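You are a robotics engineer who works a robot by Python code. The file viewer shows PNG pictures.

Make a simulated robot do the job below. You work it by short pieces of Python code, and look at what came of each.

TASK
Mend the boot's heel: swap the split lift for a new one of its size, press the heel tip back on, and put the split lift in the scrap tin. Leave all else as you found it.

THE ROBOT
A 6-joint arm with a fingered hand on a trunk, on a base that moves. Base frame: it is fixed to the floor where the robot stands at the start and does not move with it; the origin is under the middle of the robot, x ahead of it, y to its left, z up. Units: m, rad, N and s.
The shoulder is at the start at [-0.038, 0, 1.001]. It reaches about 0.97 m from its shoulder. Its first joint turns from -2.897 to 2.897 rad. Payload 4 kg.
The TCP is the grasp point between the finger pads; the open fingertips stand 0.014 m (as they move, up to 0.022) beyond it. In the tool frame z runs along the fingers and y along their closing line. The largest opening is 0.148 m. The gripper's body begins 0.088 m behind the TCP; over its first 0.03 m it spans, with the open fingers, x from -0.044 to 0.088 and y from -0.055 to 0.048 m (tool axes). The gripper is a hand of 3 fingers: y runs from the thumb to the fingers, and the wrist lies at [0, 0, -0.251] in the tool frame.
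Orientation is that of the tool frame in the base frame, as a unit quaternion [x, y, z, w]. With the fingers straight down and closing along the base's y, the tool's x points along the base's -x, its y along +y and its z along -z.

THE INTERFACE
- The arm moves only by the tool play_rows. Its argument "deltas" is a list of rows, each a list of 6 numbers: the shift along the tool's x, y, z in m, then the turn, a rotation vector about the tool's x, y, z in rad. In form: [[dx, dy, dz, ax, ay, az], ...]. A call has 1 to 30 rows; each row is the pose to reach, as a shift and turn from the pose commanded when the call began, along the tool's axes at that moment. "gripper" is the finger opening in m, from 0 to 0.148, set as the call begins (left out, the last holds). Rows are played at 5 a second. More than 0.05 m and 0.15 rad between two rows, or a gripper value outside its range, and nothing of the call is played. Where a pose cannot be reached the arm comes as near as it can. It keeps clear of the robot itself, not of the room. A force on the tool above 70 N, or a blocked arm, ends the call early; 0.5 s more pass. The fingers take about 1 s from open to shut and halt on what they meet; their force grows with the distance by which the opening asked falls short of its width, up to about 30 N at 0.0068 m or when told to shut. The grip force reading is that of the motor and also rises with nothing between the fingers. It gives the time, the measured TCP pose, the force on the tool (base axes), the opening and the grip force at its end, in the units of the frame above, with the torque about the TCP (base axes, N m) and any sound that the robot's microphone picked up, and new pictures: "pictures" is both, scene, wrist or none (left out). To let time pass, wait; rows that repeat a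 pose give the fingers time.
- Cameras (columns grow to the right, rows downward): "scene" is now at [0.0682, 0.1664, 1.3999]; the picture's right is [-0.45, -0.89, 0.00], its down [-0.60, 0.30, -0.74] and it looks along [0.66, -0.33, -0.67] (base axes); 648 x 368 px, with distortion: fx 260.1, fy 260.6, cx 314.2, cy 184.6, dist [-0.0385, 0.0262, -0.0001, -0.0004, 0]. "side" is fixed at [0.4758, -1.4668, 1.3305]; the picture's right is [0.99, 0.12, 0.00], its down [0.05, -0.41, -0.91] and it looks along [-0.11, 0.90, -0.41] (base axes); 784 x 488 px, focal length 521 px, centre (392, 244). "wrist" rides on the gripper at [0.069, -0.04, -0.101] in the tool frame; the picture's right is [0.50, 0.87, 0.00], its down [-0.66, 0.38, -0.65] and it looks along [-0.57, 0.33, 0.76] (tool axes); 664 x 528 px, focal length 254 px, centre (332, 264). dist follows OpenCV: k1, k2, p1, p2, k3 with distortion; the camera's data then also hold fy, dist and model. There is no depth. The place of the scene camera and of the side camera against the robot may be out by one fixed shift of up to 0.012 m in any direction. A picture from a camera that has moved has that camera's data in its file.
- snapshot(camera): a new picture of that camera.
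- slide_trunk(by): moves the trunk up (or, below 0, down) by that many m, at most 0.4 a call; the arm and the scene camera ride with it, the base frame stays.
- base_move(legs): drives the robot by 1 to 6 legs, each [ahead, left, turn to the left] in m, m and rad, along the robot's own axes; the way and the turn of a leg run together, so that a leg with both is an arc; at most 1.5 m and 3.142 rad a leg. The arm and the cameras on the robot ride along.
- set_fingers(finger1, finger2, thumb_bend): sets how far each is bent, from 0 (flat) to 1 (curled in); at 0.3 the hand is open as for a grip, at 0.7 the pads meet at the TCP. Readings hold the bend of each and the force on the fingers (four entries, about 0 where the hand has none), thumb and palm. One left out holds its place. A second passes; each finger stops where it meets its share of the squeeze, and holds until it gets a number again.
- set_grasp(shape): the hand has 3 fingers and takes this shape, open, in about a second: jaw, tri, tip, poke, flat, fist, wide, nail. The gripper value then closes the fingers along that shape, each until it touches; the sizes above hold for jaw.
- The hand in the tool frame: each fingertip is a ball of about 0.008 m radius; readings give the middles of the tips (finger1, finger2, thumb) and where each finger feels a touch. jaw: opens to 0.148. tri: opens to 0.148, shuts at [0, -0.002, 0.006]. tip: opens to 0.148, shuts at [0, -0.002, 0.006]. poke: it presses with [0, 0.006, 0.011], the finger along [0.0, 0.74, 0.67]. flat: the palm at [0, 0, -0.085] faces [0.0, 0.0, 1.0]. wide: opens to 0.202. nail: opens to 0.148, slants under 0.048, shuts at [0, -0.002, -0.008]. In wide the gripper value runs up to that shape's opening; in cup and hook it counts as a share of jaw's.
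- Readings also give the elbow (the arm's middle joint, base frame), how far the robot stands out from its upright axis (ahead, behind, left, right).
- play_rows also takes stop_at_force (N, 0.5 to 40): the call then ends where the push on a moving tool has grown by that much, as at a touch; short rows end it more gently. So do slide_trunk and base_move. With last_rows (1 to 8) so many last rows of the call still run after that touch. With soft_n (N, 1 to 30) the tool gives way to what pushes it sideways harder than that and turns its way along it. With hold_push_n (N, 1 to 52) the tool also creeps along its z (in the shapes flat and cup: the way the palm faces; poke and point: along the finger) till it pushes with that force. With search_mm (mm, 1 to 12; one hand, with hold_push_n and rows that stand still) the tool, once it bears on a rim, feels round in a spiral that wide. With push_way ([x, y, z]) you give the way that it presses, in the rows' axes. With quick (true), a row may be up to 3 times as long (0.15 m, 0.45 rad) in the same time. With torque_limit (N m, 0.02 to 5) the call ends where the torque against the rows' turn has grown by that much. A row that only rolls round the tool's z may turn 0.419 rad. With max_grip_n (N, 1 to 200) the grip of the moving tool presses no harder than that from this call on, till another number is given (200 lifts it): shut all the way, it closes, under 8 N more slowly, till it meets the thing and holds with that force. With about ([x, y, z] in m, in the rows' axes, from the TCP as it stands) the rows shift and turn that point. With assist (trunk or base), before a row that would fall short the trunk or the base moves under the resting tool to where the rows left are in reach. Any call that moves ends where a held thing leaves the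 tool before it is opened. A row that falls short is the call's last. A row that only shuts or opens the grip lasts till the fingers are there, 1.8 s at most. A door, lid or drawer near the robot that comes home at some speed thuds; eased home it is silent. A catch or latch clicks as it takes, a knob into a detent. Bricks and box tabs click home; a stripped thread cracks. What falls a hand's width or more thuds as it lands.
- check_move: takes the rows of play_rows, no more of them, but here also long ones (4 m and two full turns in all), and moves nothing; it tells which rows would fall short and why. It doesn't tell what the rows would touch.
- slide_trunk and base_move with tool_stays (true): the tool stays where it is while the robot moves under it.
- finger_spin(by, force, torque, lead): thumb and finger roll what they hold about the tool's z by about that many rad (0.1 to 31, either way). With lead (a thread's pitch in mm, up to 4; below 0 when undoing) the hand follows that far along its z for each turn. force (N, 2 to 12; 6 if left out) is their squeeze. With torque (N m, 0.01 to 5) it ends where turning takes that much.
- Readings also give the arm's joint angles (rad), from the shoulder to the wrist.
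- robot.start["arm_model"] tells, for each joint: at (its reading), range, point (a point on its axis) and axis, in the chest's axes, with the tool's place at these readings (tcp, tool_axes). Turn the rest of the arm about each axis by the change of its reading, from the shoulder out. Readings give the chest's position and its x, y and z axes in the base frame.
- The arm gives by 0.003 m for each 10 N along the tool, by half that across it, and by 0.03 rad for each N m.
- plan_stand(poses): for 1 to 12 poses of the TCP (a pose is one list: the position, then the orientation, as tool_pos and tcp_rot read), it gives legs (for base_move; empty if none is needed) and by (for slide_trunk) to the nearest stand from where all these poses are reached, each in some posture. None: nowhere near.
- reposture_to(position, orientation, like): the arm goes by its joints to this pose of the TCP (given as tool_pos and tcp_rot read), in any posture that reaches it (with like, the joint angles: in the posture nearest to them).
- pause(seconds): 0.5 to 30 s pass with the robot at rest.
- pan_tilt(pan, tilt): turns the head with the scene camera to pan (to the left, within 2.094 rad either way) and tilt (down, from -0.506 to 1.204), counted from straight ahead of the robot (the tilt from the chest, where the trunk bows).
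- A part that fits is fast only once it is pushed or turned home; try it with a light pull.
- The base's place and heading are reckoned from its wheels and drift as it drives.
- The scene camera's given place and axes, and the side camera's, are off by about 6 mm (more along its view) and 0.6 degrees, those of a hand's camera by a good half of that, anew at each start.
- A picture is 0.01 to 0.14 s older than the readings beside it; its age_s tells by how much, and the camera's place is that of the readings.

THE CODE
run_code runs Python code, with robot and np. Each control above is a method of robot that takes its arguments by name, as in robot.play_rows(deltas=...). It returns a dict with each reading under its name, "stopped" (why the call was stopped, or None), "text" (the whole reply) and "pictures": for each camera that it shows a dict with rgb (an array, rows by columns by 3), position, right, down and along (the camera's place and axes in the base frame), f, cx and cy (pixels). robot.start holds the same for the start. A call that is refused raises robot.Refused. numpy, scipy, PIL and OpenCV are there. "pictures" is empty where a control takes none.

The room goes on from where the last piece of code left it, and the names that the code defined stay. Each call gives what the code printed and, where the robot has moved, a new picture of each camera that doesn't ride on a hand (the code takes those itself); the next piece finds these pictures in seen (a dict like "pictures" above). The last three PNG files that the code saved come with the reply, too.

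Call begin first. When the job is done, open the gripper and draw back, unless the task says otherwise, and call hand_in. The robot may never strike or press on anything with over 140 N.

Request:
begin()

```text
The code runs in /workdir/runs/start0.
clock: 0.0
tool_pos: [0.1047, -0.4086, 1.2173]
tcp_rot: [0.0, 1.0, 0.0, 0.0]
contact_force: [-0.4, 0.3, -0.9]
moment: [0.04, 0.02, 0.0]
gripper_width: 0.1481
grasp_force: 0.0
shape: jaw
bend: [0.3, 0.3, 0.3]
finger forces: [0.1, 0.0, 0.1, 0.0, 0.0, 0.0]
fingertips: [[0.0709, 0.0407, 0.0062], [-0.0703, 0.0412, 0.0065], [-0.0007, -0.0824, 0.0065]]
joint angles: [1.452, 0.126, 0.0, 1.208, 0.201, 1.78, -2.979]
elbow: [0.0428, -0.0835, 1.3603]
trunk travel left (down, up): [-0.15, 0.167]
robot x, y, heading: [-0.0037, -0.0011, 0.0]
stands out: [0.26, 0.316, 0.361, 0.5]
chest position: [-0.0677, -0.0005, 1.0068]
chest axes: [[0.9806, 0.0, -0.196], [0.0, 1.0, 0.0], [0.196, 0.0, 0.9806]]
head pan, tilt: [-0.468, 0.737]
at 0 s; pictures: scene, side
```

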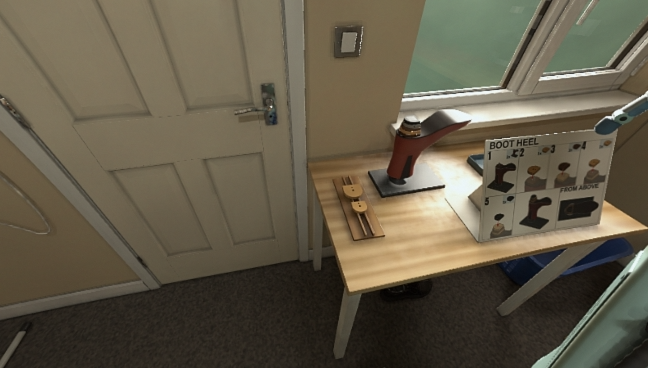

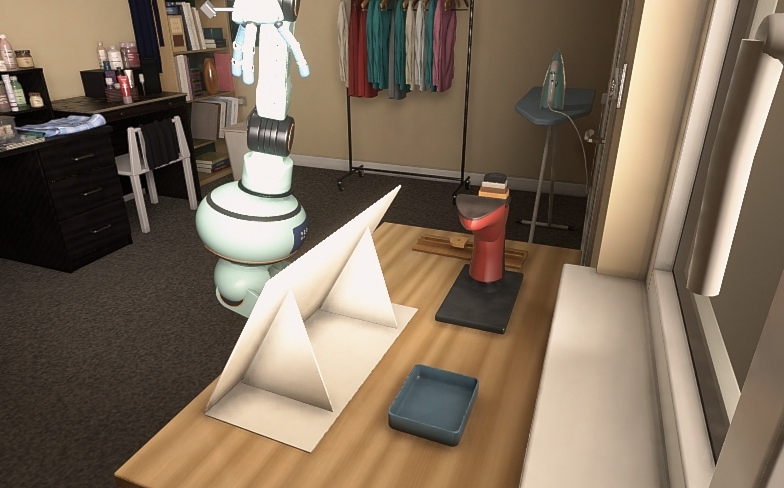

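```python
import numpy as np, cv2, json
from PIL import Image
s=robot.start
for k,v in s.items():
    if k not in('pictures','text'): print(k, v)
for k,v in s['pictures'].items():
    print(k,{a:b for a,b in v.items() if a!='rgb'})
def crop(rgb,box,sc,name):
    x0,y0,x1,y1=box
    im=Image.fromarray(rgb[y0:y1,x0:x1]).resize((int((x1-x0)*sc),int((y1-y0)*sc)),Image.BICUBIC)
    im.save(name)
crop(s['pictures']['scene']['rgb'],(440,110,640,260),6,'a.png')
crop(s['pictures']['scene']['rgb'],(310,90,490,260),6,'b.png')
crop(s['pictures']['side']['rgb'],(380,150,560,350),5,'c.png')
```

```text
stopped None
clock 0.0
tool_pos [0.1047, -0.4086, 1.2173]
tcp_rot [0.0, 1.0, 0.0, 0.0]
contact_force [-0.4, 0.3, -0.9]
moment [0.04, 0.02, 0.0]
gripper_width 0.1481
grasp_force 0.0
shape jaw
bend [0.3, 0.3, 0.3]
finger forces [0.1, 0.0, 0.1, 0.0, 0.0, 0.0]
fingertips [[0.0709, 0.0407, 0.0062], [-0.0703, 0.0412, 0.0065], [-0.0007, -0.0824, 0.0065]]
joint angles [1.452, 0.126, 0.0, 1.208, 0.201, 1.78, -2.979]
elbow [0.0428, -0.0835, 1.3603]
trunk travel left (down, up) [-0.15, 0.167]
robot x, y, heading [-0.0037, -0.0011, 0.0]
stands out [0.26, 0.316, 0.361, 0.5]
chest position [-0.0677, -0.0005, 1.0068]
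chest axes [[0.9806, 0.0, -0.196], [0.0, 1.0, 0.0], [0.196, 0.0, 0.9806]]
head pan, tilt [-0.468, 0.737]
arm_model {'at': [1.45281, 0.12636, 0.0, 1.20759, 0.20054, 1.77989, -2.9791], 'range': [[-2.86234, 2.86234], [-1.46608, 2.05949], [0.0, 0.0], [0.03491, 2.56563], [-2.86234, 2.86234], [-2.00713, 2.00713], [-3.00197, 3.00197]], 'point': [[0.03, 0.0, -0.1675], [0.03, 0.0, 0.0], [0.0317, -0.0141, 0.1114], [0.04, -0.0843, 0.3666], [0.0516, -0.1822, 0.4295], [0.0785, -0.4091, 0.4847], [0.0922, -0.4091, 0.416]], 'axis': [[0.0, 0.0, -1.0], [0.993, 0.1177, 0.0], [0.0, 0.0, 0.0], [0.993, 0.1177, 0.0], [0.1144, -0.9653, 0.2347], [0.9676, 0.1618, 0.1936], [0.1962, 0.0, -0.9806]], 'slides': [False, False, False, False, False, False, False], 'tcp': [0.1277, -0.4091, 0.2389], 'tool_axes': [[-0.9806, -0.0001, -0.1962], [-0.0001, 1.0, 0.0], [0.1962, 0.0, -0.9806]]}
scene {'position': array([0.0682, 0.1664, 1.3999]), 'right': array([-0.4513, -0.8924,  0.    ]), 'down': array([-0.599 ,  0.3029, -0.7412]), 'along': array([ 0.6614, -0.3345, -0.6712]), 'f': 260.1, 'cx': 314.2, 'cy': 184.6, 'fy': 260.6, 'dist': array([-0.0385,  0.0262, -0.0001, -0.0004,  0.    ]), 'model': 'radial', 'age_s': 0.023}
wrist {'position': array([ 0.0369, -0.4481,  1.3176]), 'right': array([-4.986e-01,  8.669e-01, -7.000e-04]), 'down': array([0.6555, 0.3776, 0.6539]), 'along': array([ 0.5672,  0.3255, -0.7565]), 'f': 254.3, 'cx': 332.0, 'cy': 264.0, 'age_s': 0.037}
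side {'position': array([ 0.4758, -1.4668,  1.3305]), 'right': array([0.9931, 0.117 , 0.    ]), 'down': array([ 0.0483, -0.4098, -0.9109]), 'along': array([-0.1066,  0.9047, -0.4126]), 'f': 521.4, 'cx': 392.0, 'cy': 244.0, 'age_s': 0.071}
at 0 s; pictures: a.png, b.png, c.png
```

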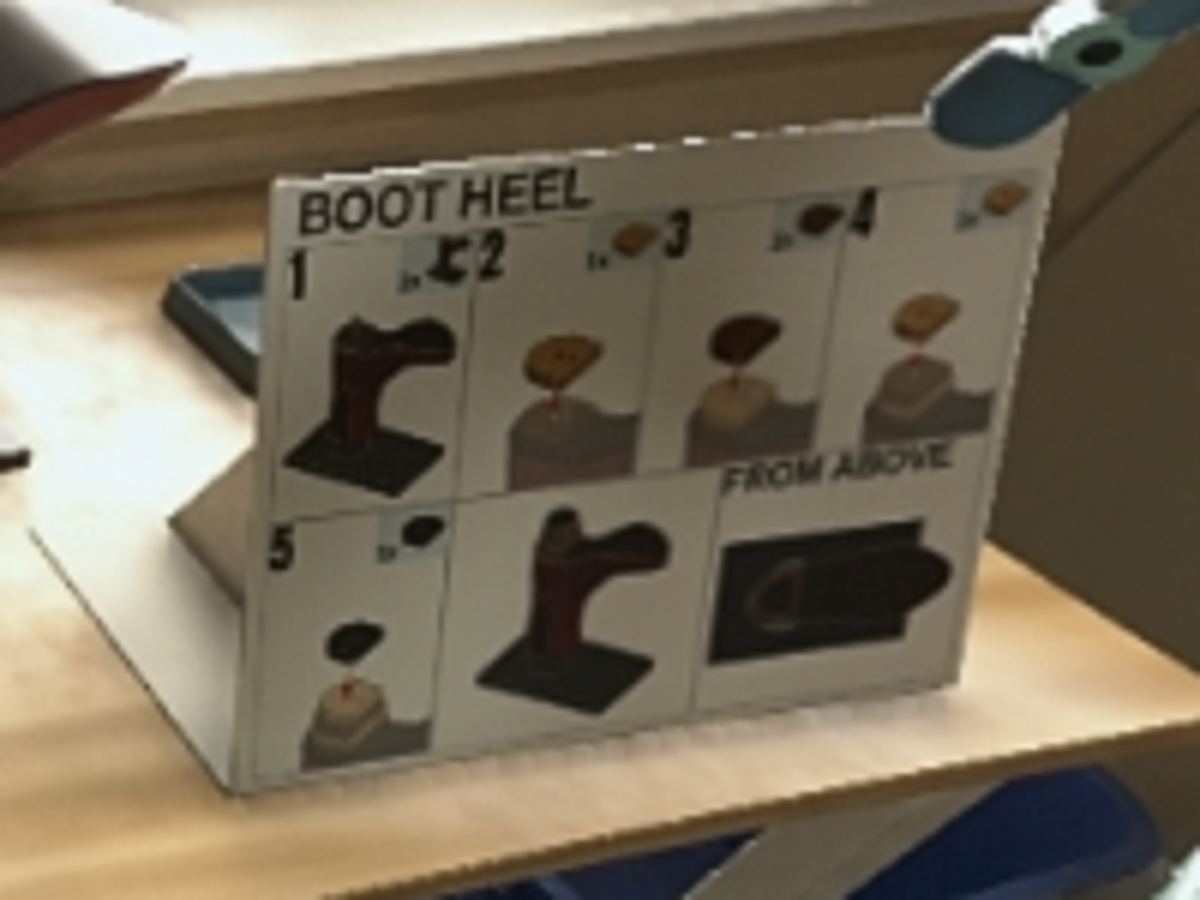

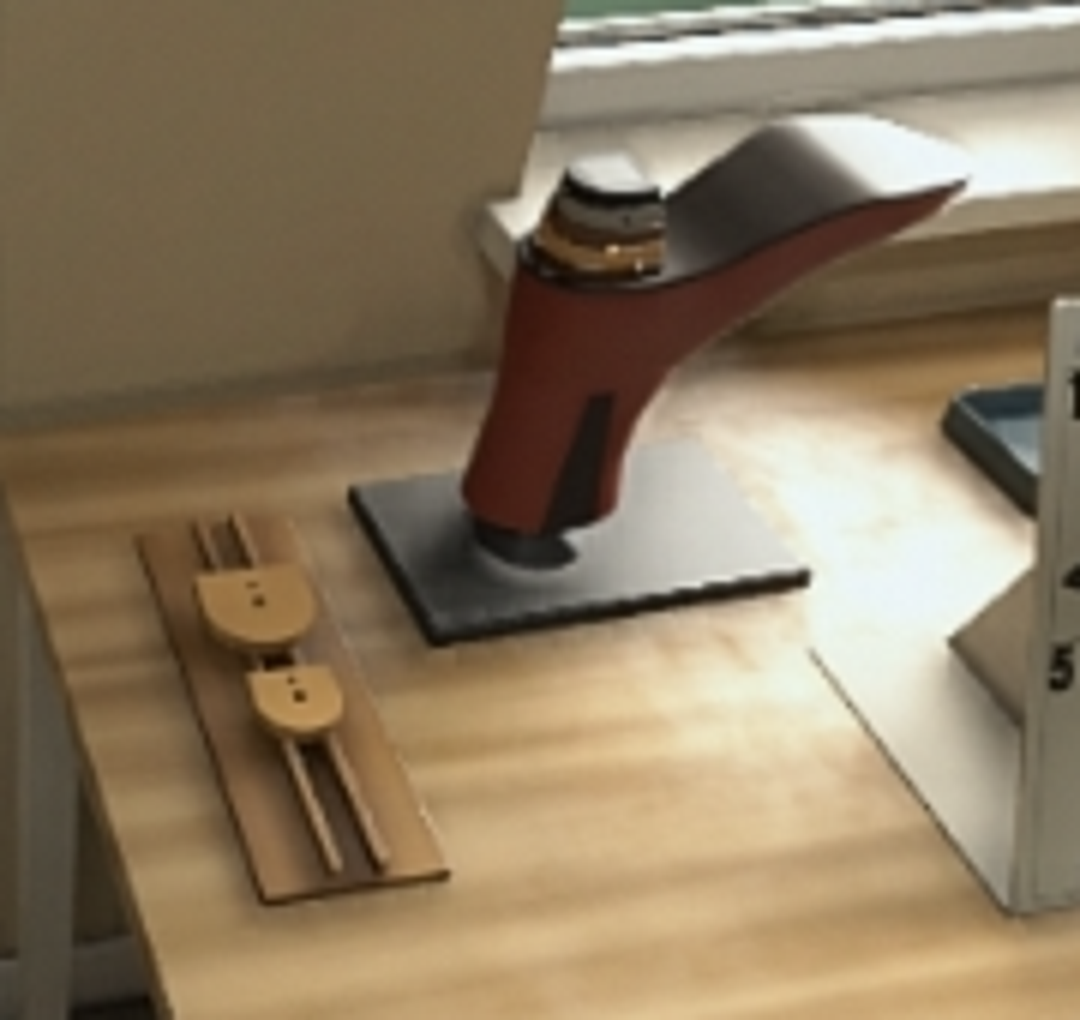

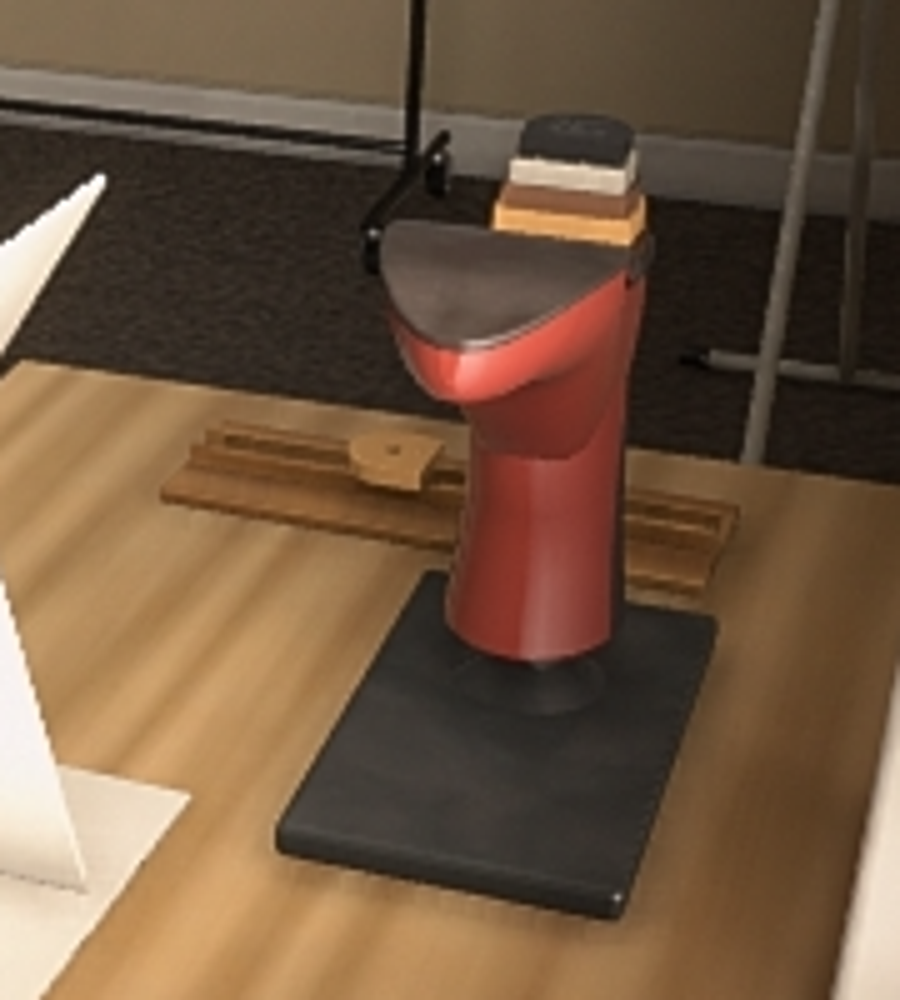

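```python
from scipy.spatial.transform import Rotation as R
def ray(c,u,v):
    fx=c['f']; fy=c.get('fy',fx)
    if 'dist' in c and c['dist'] is not None:
        K=np.array([[fx,0,c['cx']],[0,fy,c['cy']],[0,0,1]])
        p=cv2.undistortPoints(np.array([[[u,v]]],float),K,np.array(c['dist'],float))[0,0]
    else: p=[(u-c['cx'])/fx,(v-c['cy'])/fy]
    d=np.array(c['right'])*p[0]+np.array(c['down'])*p[1]+np.array(c['along'])
    return np.array(c['position']),d/np.linalg.norm(d)
def tri(obs):
    A=np.zeros((3,3));b=np.zeros(3);rs=[]
    for c,u,v in obs:
        o,d=ray(c,u,v);M=np.eye(3)-np.outer(d,d);A+=M;b+=M@o;rs.append((o,M))
    p=np.linalg.solve(A,b)
    return p,[round(float(np.linalg.norm(M@(p-o))),4) for o,M in rs]
def onz(c,u,v,z):
    o,d=ray(c,u,v);return o+d*(z-o[2])/d[2]
def proj(c,P):
    P=np.atleast_2d(P)-np.array(c['position'])
    X=np.stack([P@np.array(c['right']),P@np.array(c['down']),P@np.array(c['along'])],1)
    fx=c['f']; fy=c.get('fy',fx)
    x=X[:,0]/X[:,2];y=X[:,1]/X[:,2]
    if 'dist' in c and c['dist'] is not None:
        k1,k2,p1,p2,k3=c['dist'];r2=x*x+y*y;f=1+k1*r2+k2*r2**2+k3*r2**3
        x,y=x*f+2*p1*x*y+p2*(r2+2*x*x),y*f+p1*(r2+2*y*y)+2*p2*x*y
    return np.stack([x*fx+c['cx'],y*fy+c['cy']],1)
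np.set_printoptions(precision=4,suppress=True,linewidth=160)
S=s['pictures']['scene'];D=s['pictures']['side']
def sb(x,y): return (S,310+x/6-.5,90+y/6-.5)
def dc(x,y): return (D,380+x/5-.5,150+y/5-.5)
print('tip top',tri([sb(612,172),dc(578,128)]))
print('small lift hole',tri([sb(299,694),dc(394,450)]))
print('plate corner near/right',tri([sb(808,568),dc(278,830)]))
print('plate corner near/left',tri([sb(432,628),dc(428,572)]))
print('plate corner far/left',tri([sb(350,487),dc(716,620)]))
print('toe',tri([sb(968,180),dc(462,348)]))
print('rack corner',tri([sb(448,874),dc(162,492)]))
print('card top left', tri([(S,440+275/6,110+180/6),dc(103,176)]))
Image.fromarray(s['pictures']['wrist']['rgb']).resize((1328,1056),Image.BICUBIC).save('a.png')
```

```text
tip top (array([ 0.568 , -0.4179,  1.0218]), [0.0046, 0.0046])
small lift hole (array([ 0.5078, -0.2225,  0.7891]), [0.0072, 0.0072])
plate corner near/right (array([ 0.4655, -0.5679,  0.7718]), [0.0092, 0.0092])
plate corner near/left (array([ 0.5263, -0.3297,  0.7736]), [0.0084, 0.0084])
plate corner far/left (array([ 0.6563, -0.3633,  0.7724]), [0.0062, 0.0062])
toe (array([ 0.5139, -0.6242,  0.9999]), [0.0008, 0.0008])
rack corner (array([ 0.3898, -0.2364,  0.7641]), [0.0073, 0.0073])
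card top left (array([ 0.3836, -0.5134,  1.0236]), [0.0049, 0.0049])
at 0 s; pictures: a.png
```

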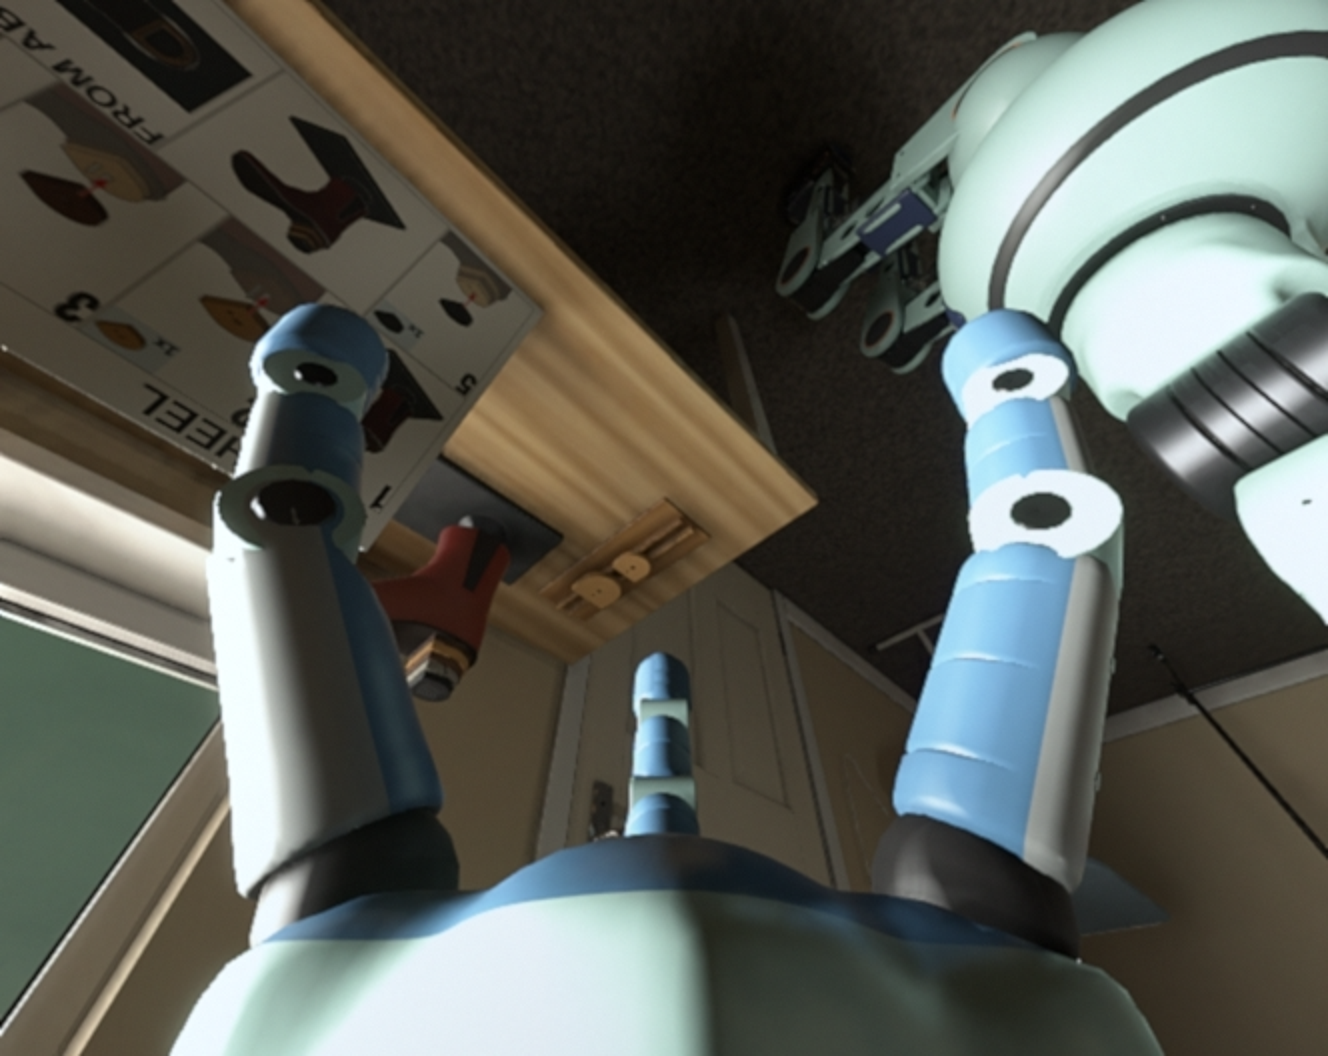

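```python
def plan(c,z,xr,yr,res,name=None,grid=0.1):
    # image: up = +x, left = +y
    xs=np.arange(xr[1],xr[0],-res);ys=np.arange(yr[1],yr[0],-res)
    X,Y=np.meshgrid(xs,ys,indexing='ij')
    P=np.stack([X.ravel(),Y.ravel(),np.full(X.size,z)],1)
    uv=proj(c,P).astype(np.float32)
    behind=((P-np.array(c['position']))@np.array(c['along']))<0.01
    uv[behind]=-10
    uv=uv.reshape(X.shape+(2,))
    im=cv2.remap(c['rgb'],uv[...,0],uv[...,1],cv2.INTER_CUBIC)
    if grid:
        for x in np.arange(np.ceil(xr[0]/grid)*grid,xr[1],grid):
            r=int(round((xr[1]-x)/res));cv2.line(im,(0,r),(im.shape[1],r),(0,255,255),1);cv2.putText(im,'%.3g'%round(x,4),(2,r-2),0,0.45,(255,255,0),1)
        for y in np.arange(np.ceil(yr[0]/grid)*grid,yr[1],grid):
            r=int(round((yr[1]-y)/res));cv2.line(im,(r,0),(r,im.shape[0]),(0,255,255),1);cv2.putText(im,'%.3g'%round(y,4),(r+2,12),0,0.45,(255,255,0),1)
    if name: Image.fromarray(im).save(name)
    return im
plan(S,0.755,(-0.1,0.9),(-1.3,0.2),0.00125,'a.png')
plan(D,0.755,(-0.1,0.9),(-1.3,0.2),0.00125,'b.png')
plan(S,0.0,(-0.3,1.2),(-1.3,0.7),0.002,'c.png',0.2);
```

```text
at 0 s; pictures: a.png, b.png, c.png
```

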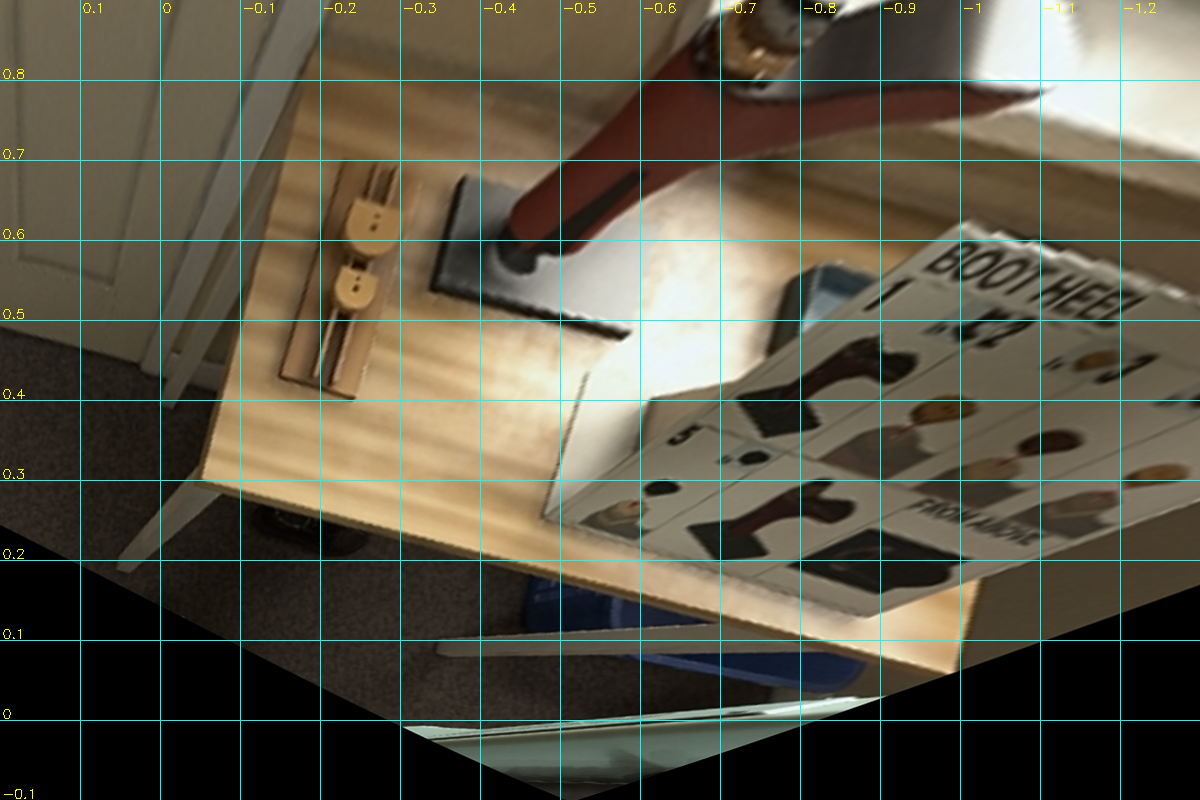

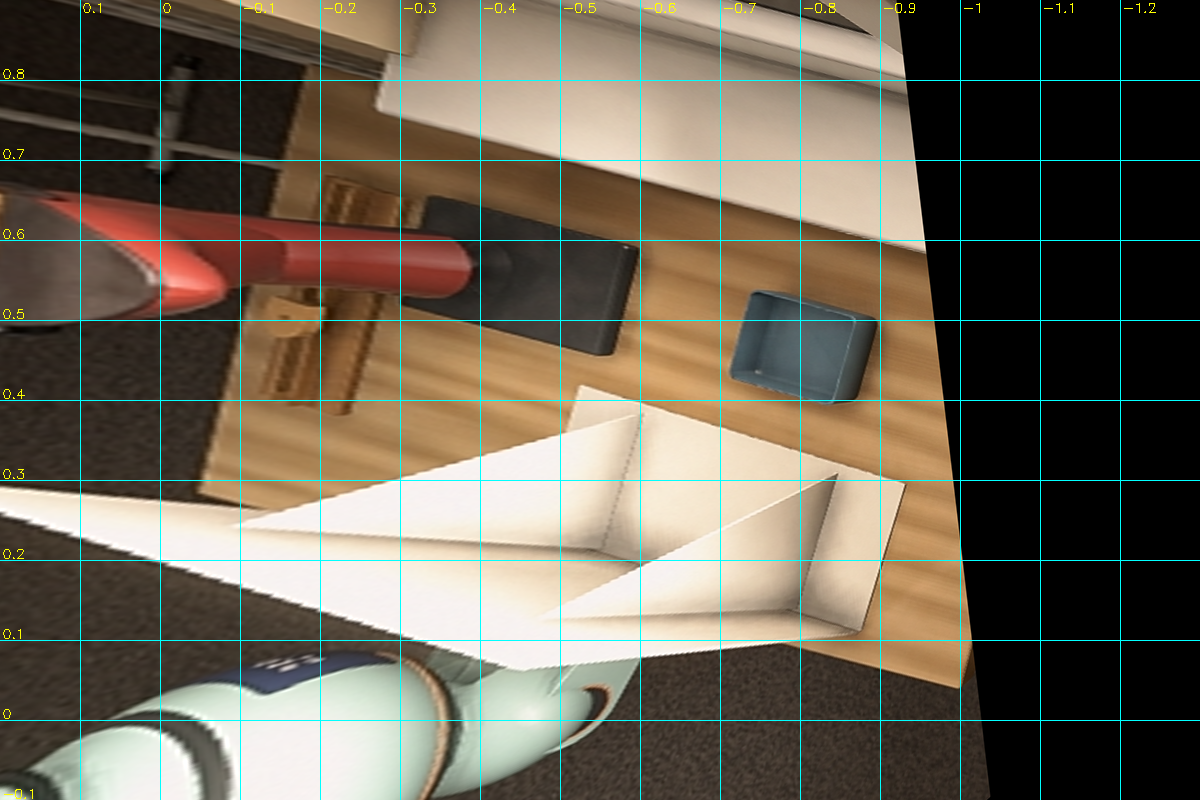

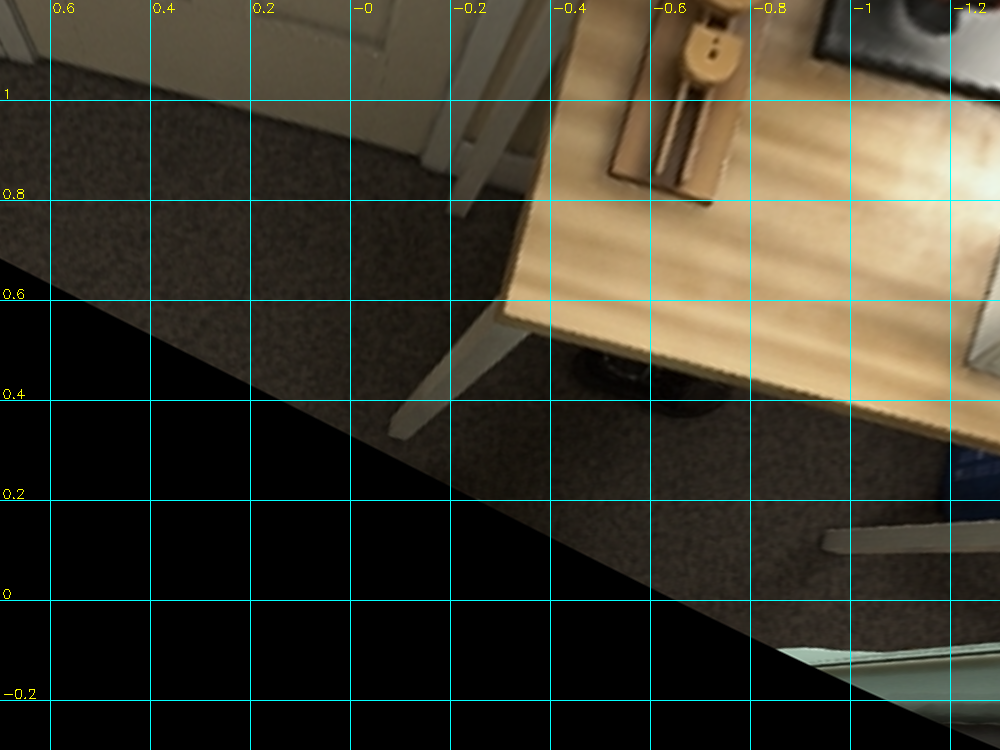

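```python
def Rdown(yaw_deg):
    return R.from_euler('z',yaw_deg,degrees=True)*R.from_quat([0,1,0,0])
def pose(p,yaw): return list(map(float,p))+list(map(float,Rdown(yaw).as_quat()))
H=np.array([0.572,-0.42,1.015]);K=np.array([0.51,-0.225,0.785]);T=np.array([0.475,-0.82,0.80])
up=np.array([0,0,1.])
for name,ps in [('heel',[pose(H,-14),pose(H+up*.1,-14)]),('heel134',[pose(H,-134),pose(H+up*.1,-134)]),('heel+rack',[pose(H,-14),pose(H+up*.1,-14),pose(K,76)]),('heel+rack134',[pose(H,-134),pose(H+up*.1,-134),pose(K,-44)]),('all',[pose(H,-134),pose(H+up*.1,-134),pose(K,-44),pose(T,-134),pose(T+up*.3,-134)])]:
    try:
        r=robot.plan_stand(poses=ps);print(name,r['text'])
    except Exception as e: print(name,e)
```

```text
heel legs: [[0.075, -0.3, 0.0]]
by: 0.1
heel134 legs: [[0.075, -0.3, 0.0]]
by: 0.1
heel+rack legs: [[0.075, -0.3, 0.0]]
by: 0.1
heel+rack134 legs: [[0.075, -0.3, 0.0]]
by: 0.1
all legs: [[0.075, -0.525, 0.0]]
by: 0.1
at 0 s; pictures: scene, side
```

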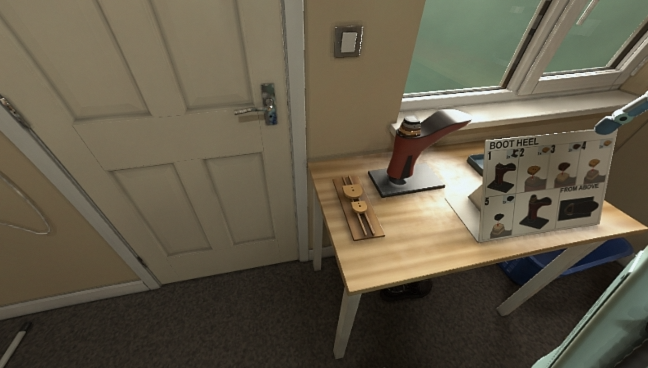

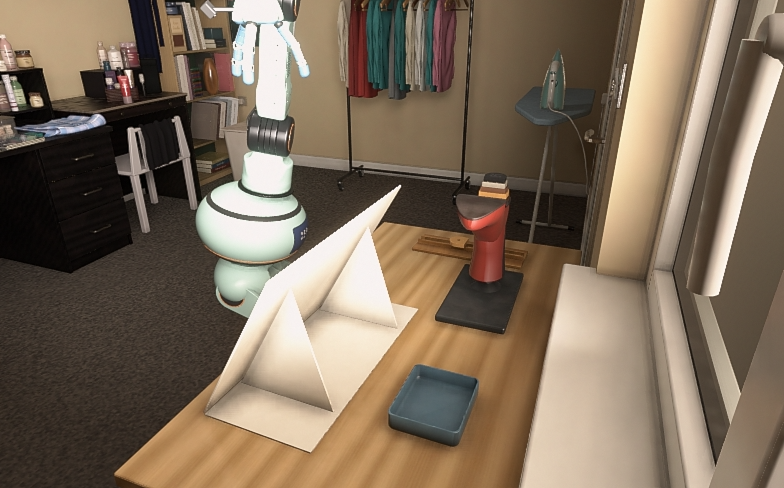

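```python
last=None
def st(r):
    global last
    last=r
    print({k:r.get(k) for k in ['stopped','clock','tool_pos','contact_force','gripper_width','grasp_force']})
r=robot.slide_trunk(by=0.12);print(r['text']);last=r
D=robot.snapshot(camera='side')['pictures']['side']
def elev(c,o,u,ur,zr,res,name,grid=0.1):
    us=np.arange(ur[0],ur[1],res);zs=np.arange(zr[1],zr[0],-res)
    Z,U=np.meshgrid(zs,us,indexing='ij')
    P=np.array(o)[None]+U.reshape(-1,1)*np.array(u)[None]+Z.reshape(-1,1)*up[None]
    uv=proj(c,P).astype(np.float32).reshape(Z.shape+(2,))
    im=cv2.remap(c['rgb'],uv[...,0],uv[...,1],cv2.INTER_CUBIC)
    if grid:
      for z in np.arange(np.ceil(zr[0]/grid)*grid,zr[1],grid):
        k=int(round((zr[1]-z)/res));cv2.line(im,(0,k),(im.shape[1],k),(0,255,255),1);cv2.putText(im,'%.4g'%round(z,4),(2,k-2),0,0.45,(255,255,0),1)
      for y in np.arange(np.ceil(ur[0]/grid)*grid,ur[1],grid):
        k=int(round((y-ur[0])/res));cv2.line(im,(k,0),(k,im.shape[0]),(0,255,255),1);cv2.putText(im,'%.3g'%round(y,4),(k+2,12),0,0.45,(255,255,0),1)
    if name: Image.fromarray(im).save(name)
    return im
elev(D,[0,0,0],[1,0,0],(-0.5,0.6),(-0.1,1.4),0.0015,'a.png');
```

```text
clock: 2.0
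tool_pos: [0.1036, -0.4098, 1.335]
tcp_rot: [0.0, 1.0, 0.0, 0.0]
contact_force: [-0.1, 0.1, 0.1]
moment: [0.02, -0.05, 0.04]
gripper_width: 0.1481
grasp_force: 0.1
shape: jaw
bend: [0.3, 0.3, 0.3]
finger forces: [0.0, 0.0, 0.0, 0.0, 0.0, 0.1]
fingertips: [[0.0709, 0.0407, 0.0062], [-0.0703, 0.0412, 0.0065], [-0.0007, -0.0824, 0.0065]]
joint angles: [1.412, 0.129, 0.0, 1.218, 0.138, 1.772, -2.953]
elbow: [0.0385, -0.0836, 1.4781]
trunk travel left (down, up): [-0.27, 0.047]
robot x, y, heading: [-0.0037, -0.0011, 0.0]
stands out: [0.26, 0.282, 0.361, 0.5]
chest position: [-0.0574, 0.0, 1.1237]
chest axes: [[0.9906, 0.0, -0.137], [0.0, 1.0, 0.0], [0.137, 0.0, 0.9906]]
head pan, tilt: [-0.468, 0.737]
at 2 s; pictures: scene, side, a.png
```

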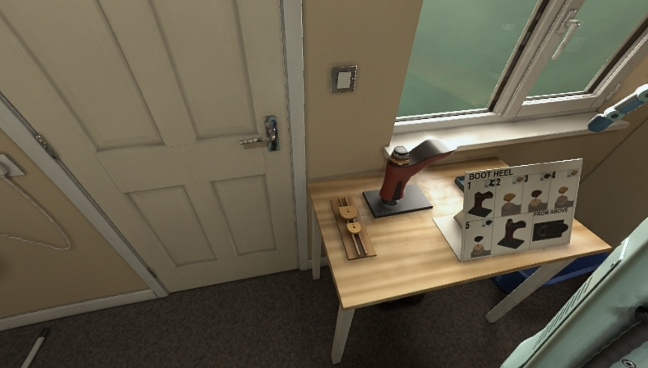

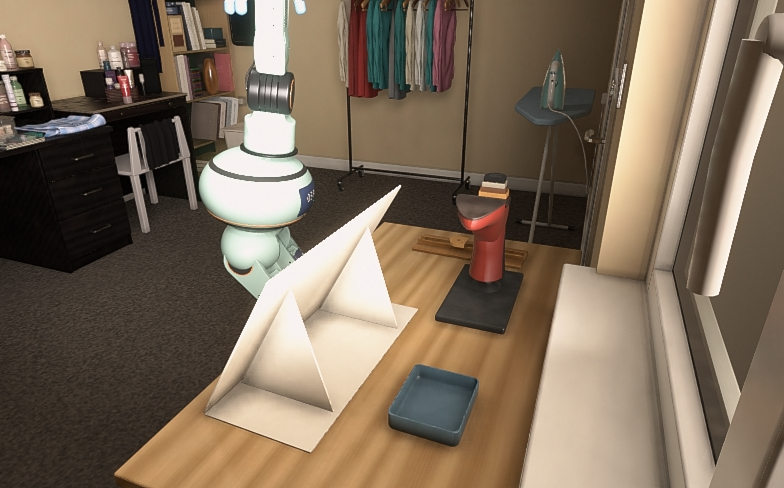

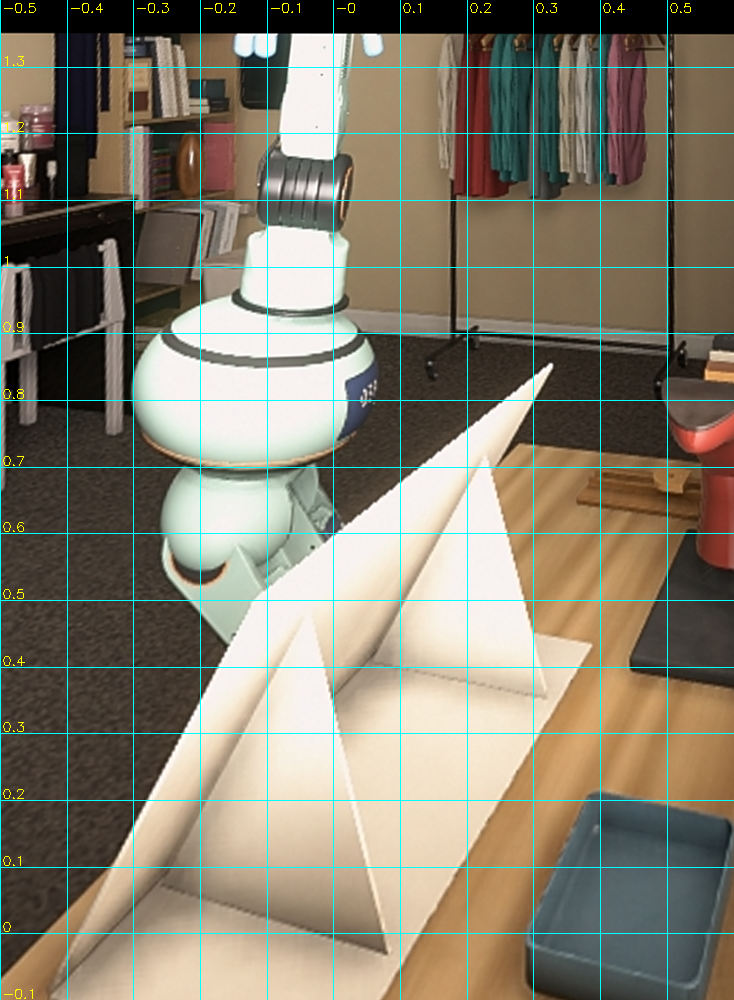

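```python
r=robot.pan_tilt(pan=-0.7,tilt=1.15);S=r['pictures']['scene'];print({a:b for a,b in S.items() if a!='rgb'})
Image.fromarray(S['rgb']).resize((1296,736),Image.BICUBIC).save('a.png')
r=robot.pan_tilt(pan=-1.7,tilt=1.1);S2=r['pictures']['scene']
Image.fromarray(S2['rgb']).resize((1296,736),Image.BICUBIC).save('b.png')
plan(S,0.0,(-0.5,1.0),(-1.3,0.7),0.002,'c.png',0.2);
```

```text
{'position': array([0.0239, 0.167 , 1.4848]), 'right': array([-0.6432, -0.7657,  0.    ]), 'down': array([-0.6991,  0.5871, -0.4082]), 'along': array([ 0.3125, -0.2625, -0.9129]), 'f': 260.1, 'cx': 314.2, 'cy': 184.6, 'fy': 260.6, 'dist': array([-0.0385,  0.0262, -0.0001, -0.0004,  0.    ]), 'model': 'radial', 'age_s': 0.022}
at 5 s; pictures: scene, side, a.png, b.png, c.png
```

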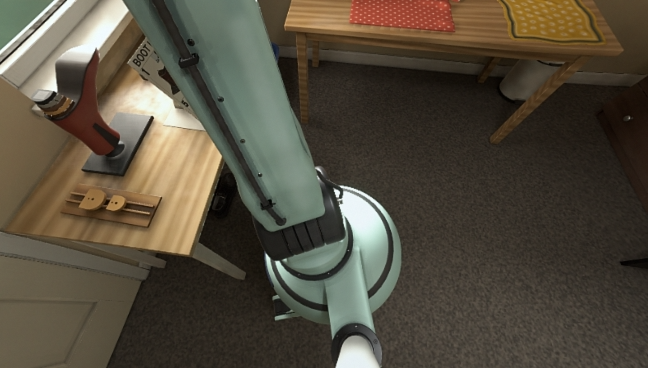

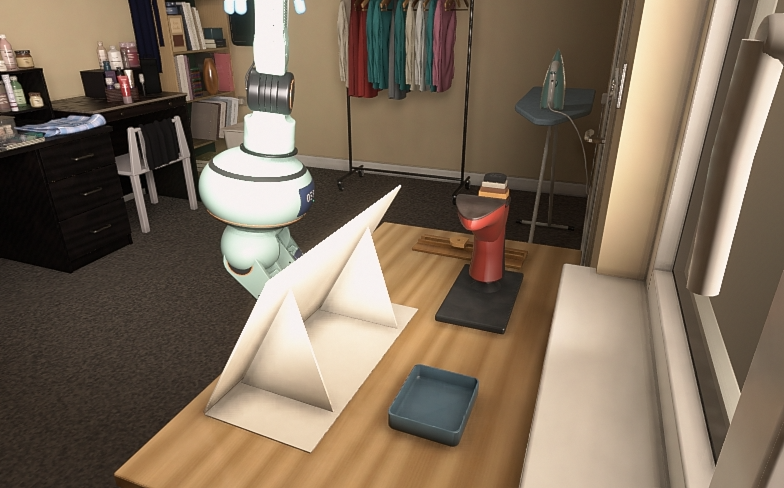

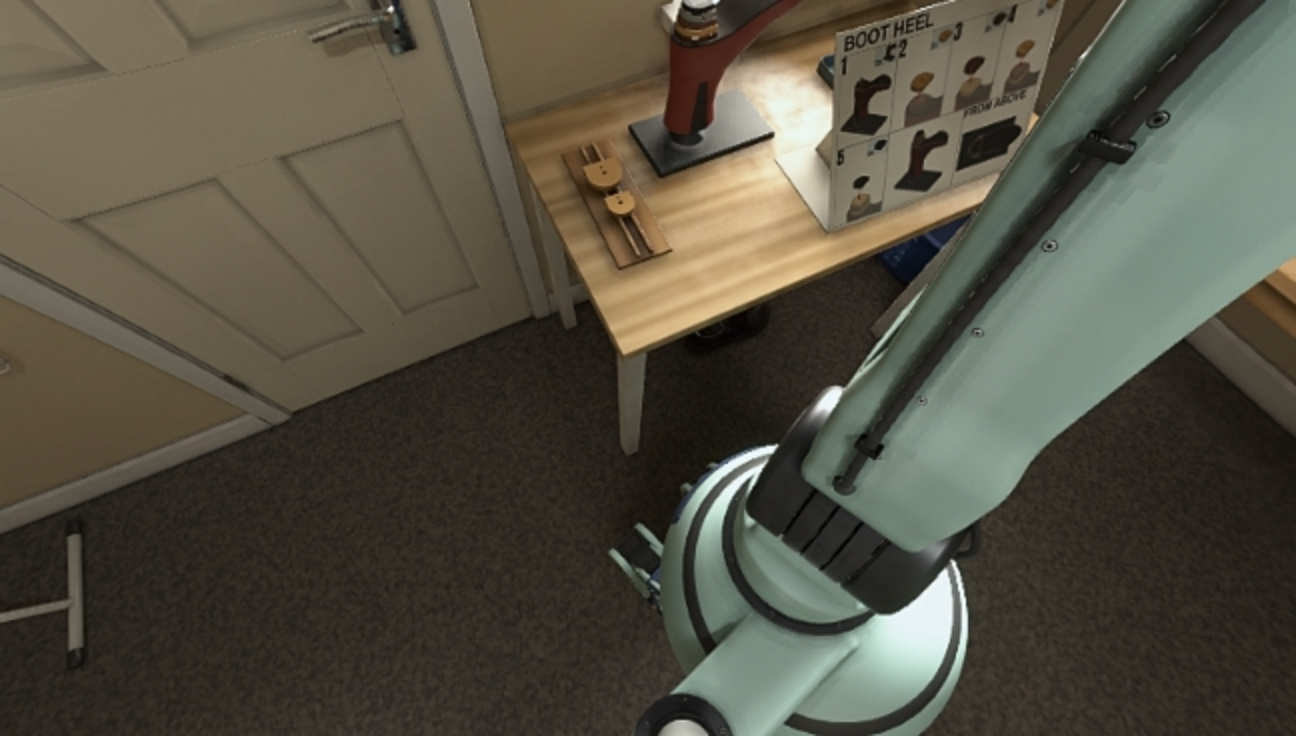

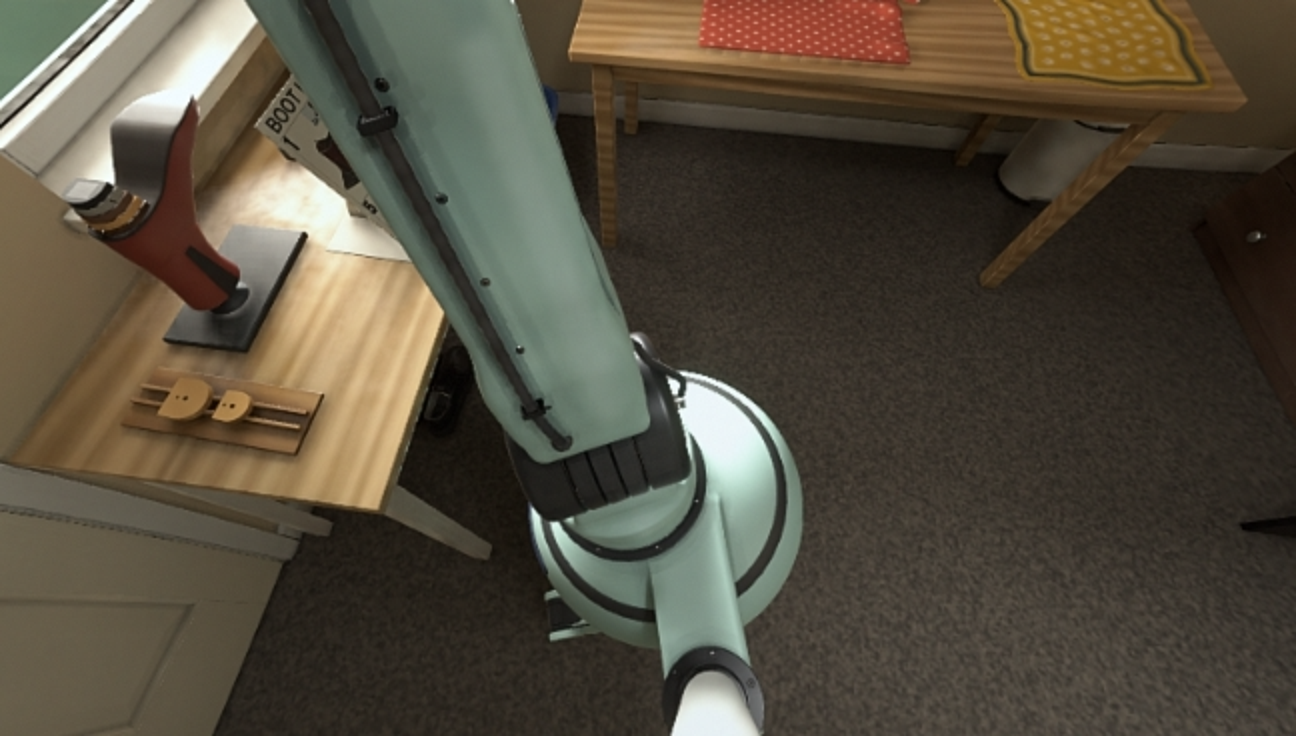

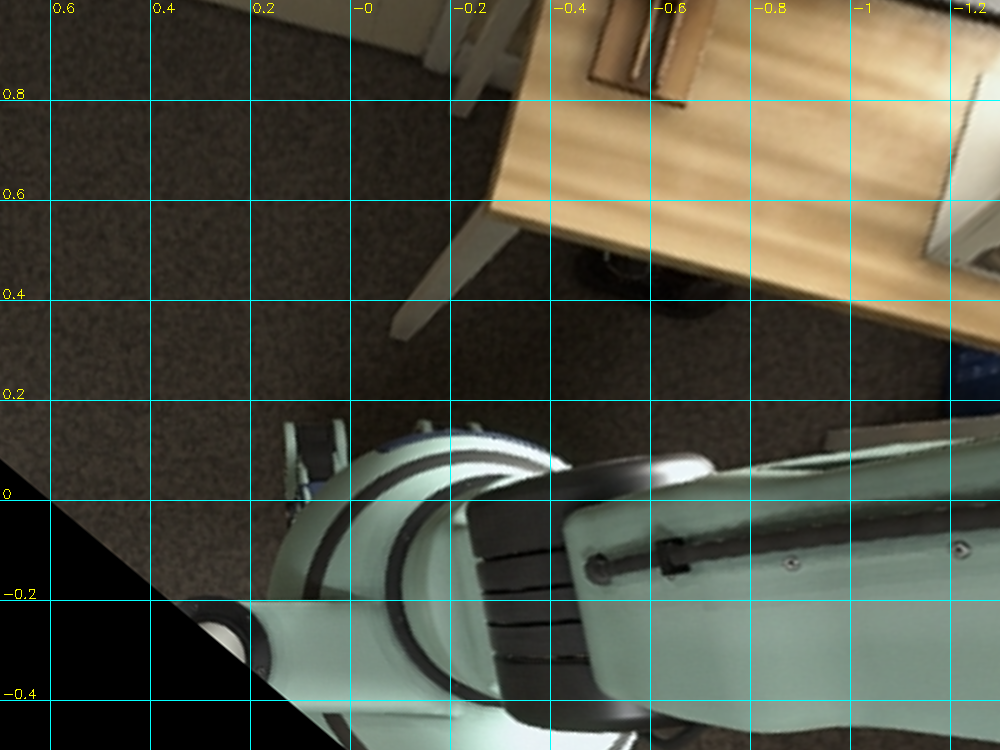

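```python
robot.pan_tilt(pan=-0.4,tilt=0.95)
r=robot.base_move(legs=[[0,0,-0.25],[0,-0.34,0]]);print(r['text'])
r=robot.base_move(legs=[[0.11,0,0]],stop_at_force=10);print(r['text']);last=r
```

```text
clock: 11.2
tool_pos: [-0.0887, -0.7538, 1.3356]
tcp_rot: [0.127, 0.992, 0.0, -0.001]
contact_force: [0.3, 0.4, -0.4]
moment: [0.02, -0.01, 0.0]
gripper_width: 0.1481
grasp_force: 0.0
shape: jaw
bend: [0.3, 0.3, 0.3]
finger forces: [0.0, 0.0, 0.1, 0.0, 0.0, 0.1]
fingertips: [[0.0709, 0.0407, 0.0062], [-0.0703, 0.0412, 0.0065], [-0.0007, -0.0824, 0.0065]]
joint angles: [1.412, 0.129, 0.0, 1.216, 0.14, 1.772, -2.953]
elbow: [-0.0742, -0.4211, 1.4797]
trunk travel left (down, up): [-0.27, 0.047]
robot x, y, heading: [-0.0911, -0.3317, -0.253]
stands out: [0.26, 0.282, 0.353, 0.5]
chest position: [-0.142, -0.3183, 1.1244]
chest axes: [[0.9586, -0.2494, -0.1377], [0.2518, 0.9678, 0.0003], [0.1332, -0.035, 0.9905]]
head pan, tilt: [-0.401, 0.949]
clock: 13.9
tool_pos: [0.0208, -0.782, 1.3364]
tcp_rot: [0.127, 0.992, 0.0, -0.001]
contact_force: [0.4, -0.3, 0.0]
moment: [-0.01, 0.02, 0.01]
gripper_width: 0.1481
grasp_force: 0.0
shape: jaw
bend: [0.3, 0.3, 0.3]
finger forces: [0.0, 0.0, 0.0, 0.0, 0.0, 0.0]
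fingertips: [[0.0709, 0.0407, 0.0062], [-0.0703, 0.0412, 0.0065], [-0.0007, -0.0824, 0.0065]]
joint angles: [1.412, 0.129, 0.0, 1.216, 0.14, 1.772, -2.953]
elbow: [0.038, -0.4531, 1.4823]
trunk travel left (down, up): [-0.27, 0.047]
robot x, y, heading: [0.0186, -0.3562, -0.252]
stands out: [0.26, 0.281, 0.354, 0.5]
chest position: [-0.0326, -0.3455, 1.1233]
chest axes: [[0.9588, -0.2481, -0.1382], [0.2505, 0.9681, 0.0], [0.1338, -0.0346, 0.9904]]
head pan, tilt: [-0.401, 0.949]
at 14 s; pictures: scene, side
```

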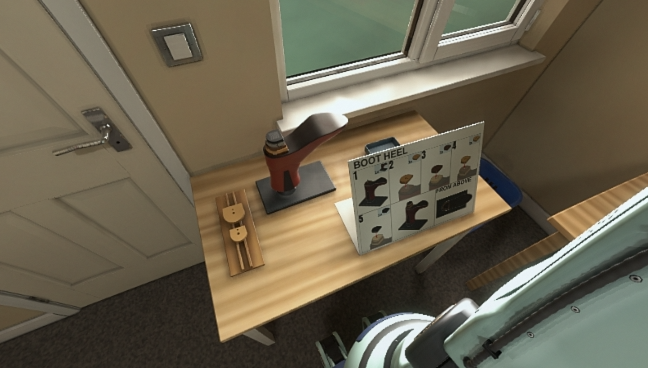

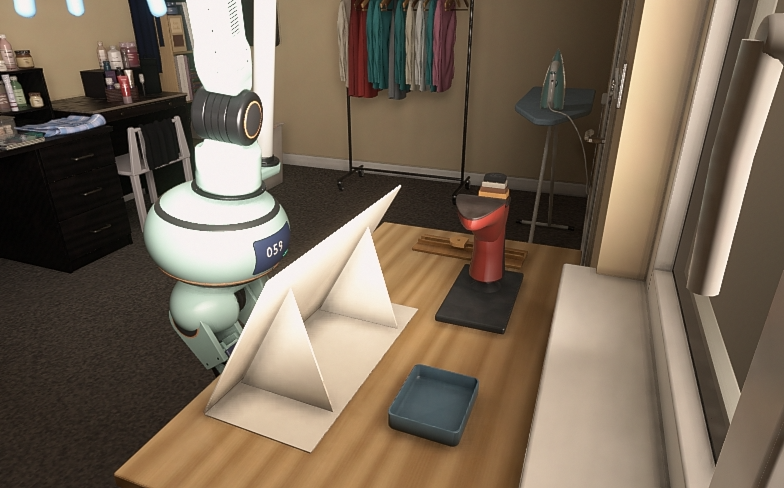

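```python
def cur():
    return np.array(last['tool_pos'],float),R.from_quat(last['tcp_rot'])
def rows_to(p,Rt,step=0.03,astep=0.1,p0=None,R0=None):
    if p0 is None: p0,R0=cur()
    d=R0.inv().apply(np.array(p)-p0);a=(R0.inv()*Rt).as_rotvec()
    n=max(1,int(np.ceil(max(np.linalg.norm(d)/step,np.linalg.norm(a)/astep))))
    return [list(map(float,np.r_[d,a]*(i+1)/n)) for i in range(n)]
def brief(r):
    Rr=R.from_quat(r['tcp_rot']);e=(Rr*R.from_quat([0,1,0,0]).inv()).as_euler('zyx',degrees=True)
    print('t',r['clock'],'p',r['tool_pos'],'ypr',e.round(1),'F',r['contact_force'],'M',r['moment'],'w',r['gripper_width'],'g',r['grasp_force'],'stop',r['stopped'])
    ex=[l for l in r['text'].split('\n') if not any(l.startswith(k) for k in ['clock','tool_pos','tcp_rot','contact_force','moment','gripper_width','grasp_force','shape','bend','finger forces','fingertips','joint angles','elbow','trunk travel','robot x','stands out','chest','head pan'])]
    if ex: print('   ',ex)
def play(rows,**kw):
    global last
    r=robot.play_rows(deltas=rows,**kw);last=r;return r
def goto(p,Rt,step=0.03,astep=0.1,fix=1,quiet=False,**kw):
    if not isinstance(Rt,R): Rt=Rdown(Rt)
    for it in range(6):
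        rows=rows_to(p,Rt,step,astep)
        r=play(rows[:30],**kw)
        if r['stopped']: brief(r);return r
        if len(rows)<=30: break
    kw.pop('gripper',None)
    for it in range(fix):
        p0,R0=cur()
        if np.linalg.norm(p0-p)<0.0003 and (R0.inv()*Rt).magnitude()<0.003: break
        if np.linalg.norm(p0-p)>0.012: break
        r=play(rows_to(p,Rt,step,astep),**kw)
    if not quiet: brief(r)
    return r
def chk(p,Rt):
    if not isinstance(Rt,R): Rt=Rdown(Rt)
    rows=rows_to(p,Rt,0.1,0.3)
    print(robot.check_move(deltas=rows)['text'])
W=[]
def snap(name='a.png',sc=2,box=None):
    c=robot.snapshot(camera='wrist')['pictures']['wrist'];c=dict(c);c['tool']=cur();W.append(c)
    if name: crop(c['rgb'],box or (0,0,664,528),sc,name)
    print('W',len(W)-1,c['position'])
    return c
chk([0.47,-0.40,1.2],-14.3)
goto([0.3,-0.62,1.3],-14.3,0.04,fix=0)
goto([0.50,-0.40,1.15],-14.3,0.04)
print(last['joint angles'],last['chest position'])
snap();
```

```text
would fall short: row 4, 5, 6, 7 (row 4: the arm would meet the robot's body; short by 0.08 m and 0.0 rad; another posture of the arm reaches the last pose; with assist the robot looks for a place from which the rows are in reach)
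fingertips at the last pose, as now bent (base frame): [[0.41, -0.342, 1.194], [0.548, -0.377, 1.194], [0.449, -0.479, 1.194]]
t 16.3 p [0.2971, -0.6193, 1.2977] ypr [-14.6   0.1  -0.1] F [-0.5, 0.4, 0.0] M [-0.01, 0.01, -0.01] w 0.1481 g 0.0 stop None
    ["joints allow a turn about the tool's z of: [5.061, -0.873]"]
t 19.1 p [0.4978, -0.4005, 1.1509] ypr [-14.1  -0.6   0. ] F [-0.2, 0.0, 0.1] M [-0.02, 0.0, -0.01] w 0.1481 g 0.0 stop None
    ["joints allow a turn about the tool's z of: [4.363, -1.571]"]
[-0.173, 0.202, 0.0, 1.51, -0.023, 1.283, -1.4] [-0.0326, -0.3459, 1.1232]
W 0 [ 0.4228 -0.4226  1.252 ]
at 19 s; pictures: scene, side, a.png
```

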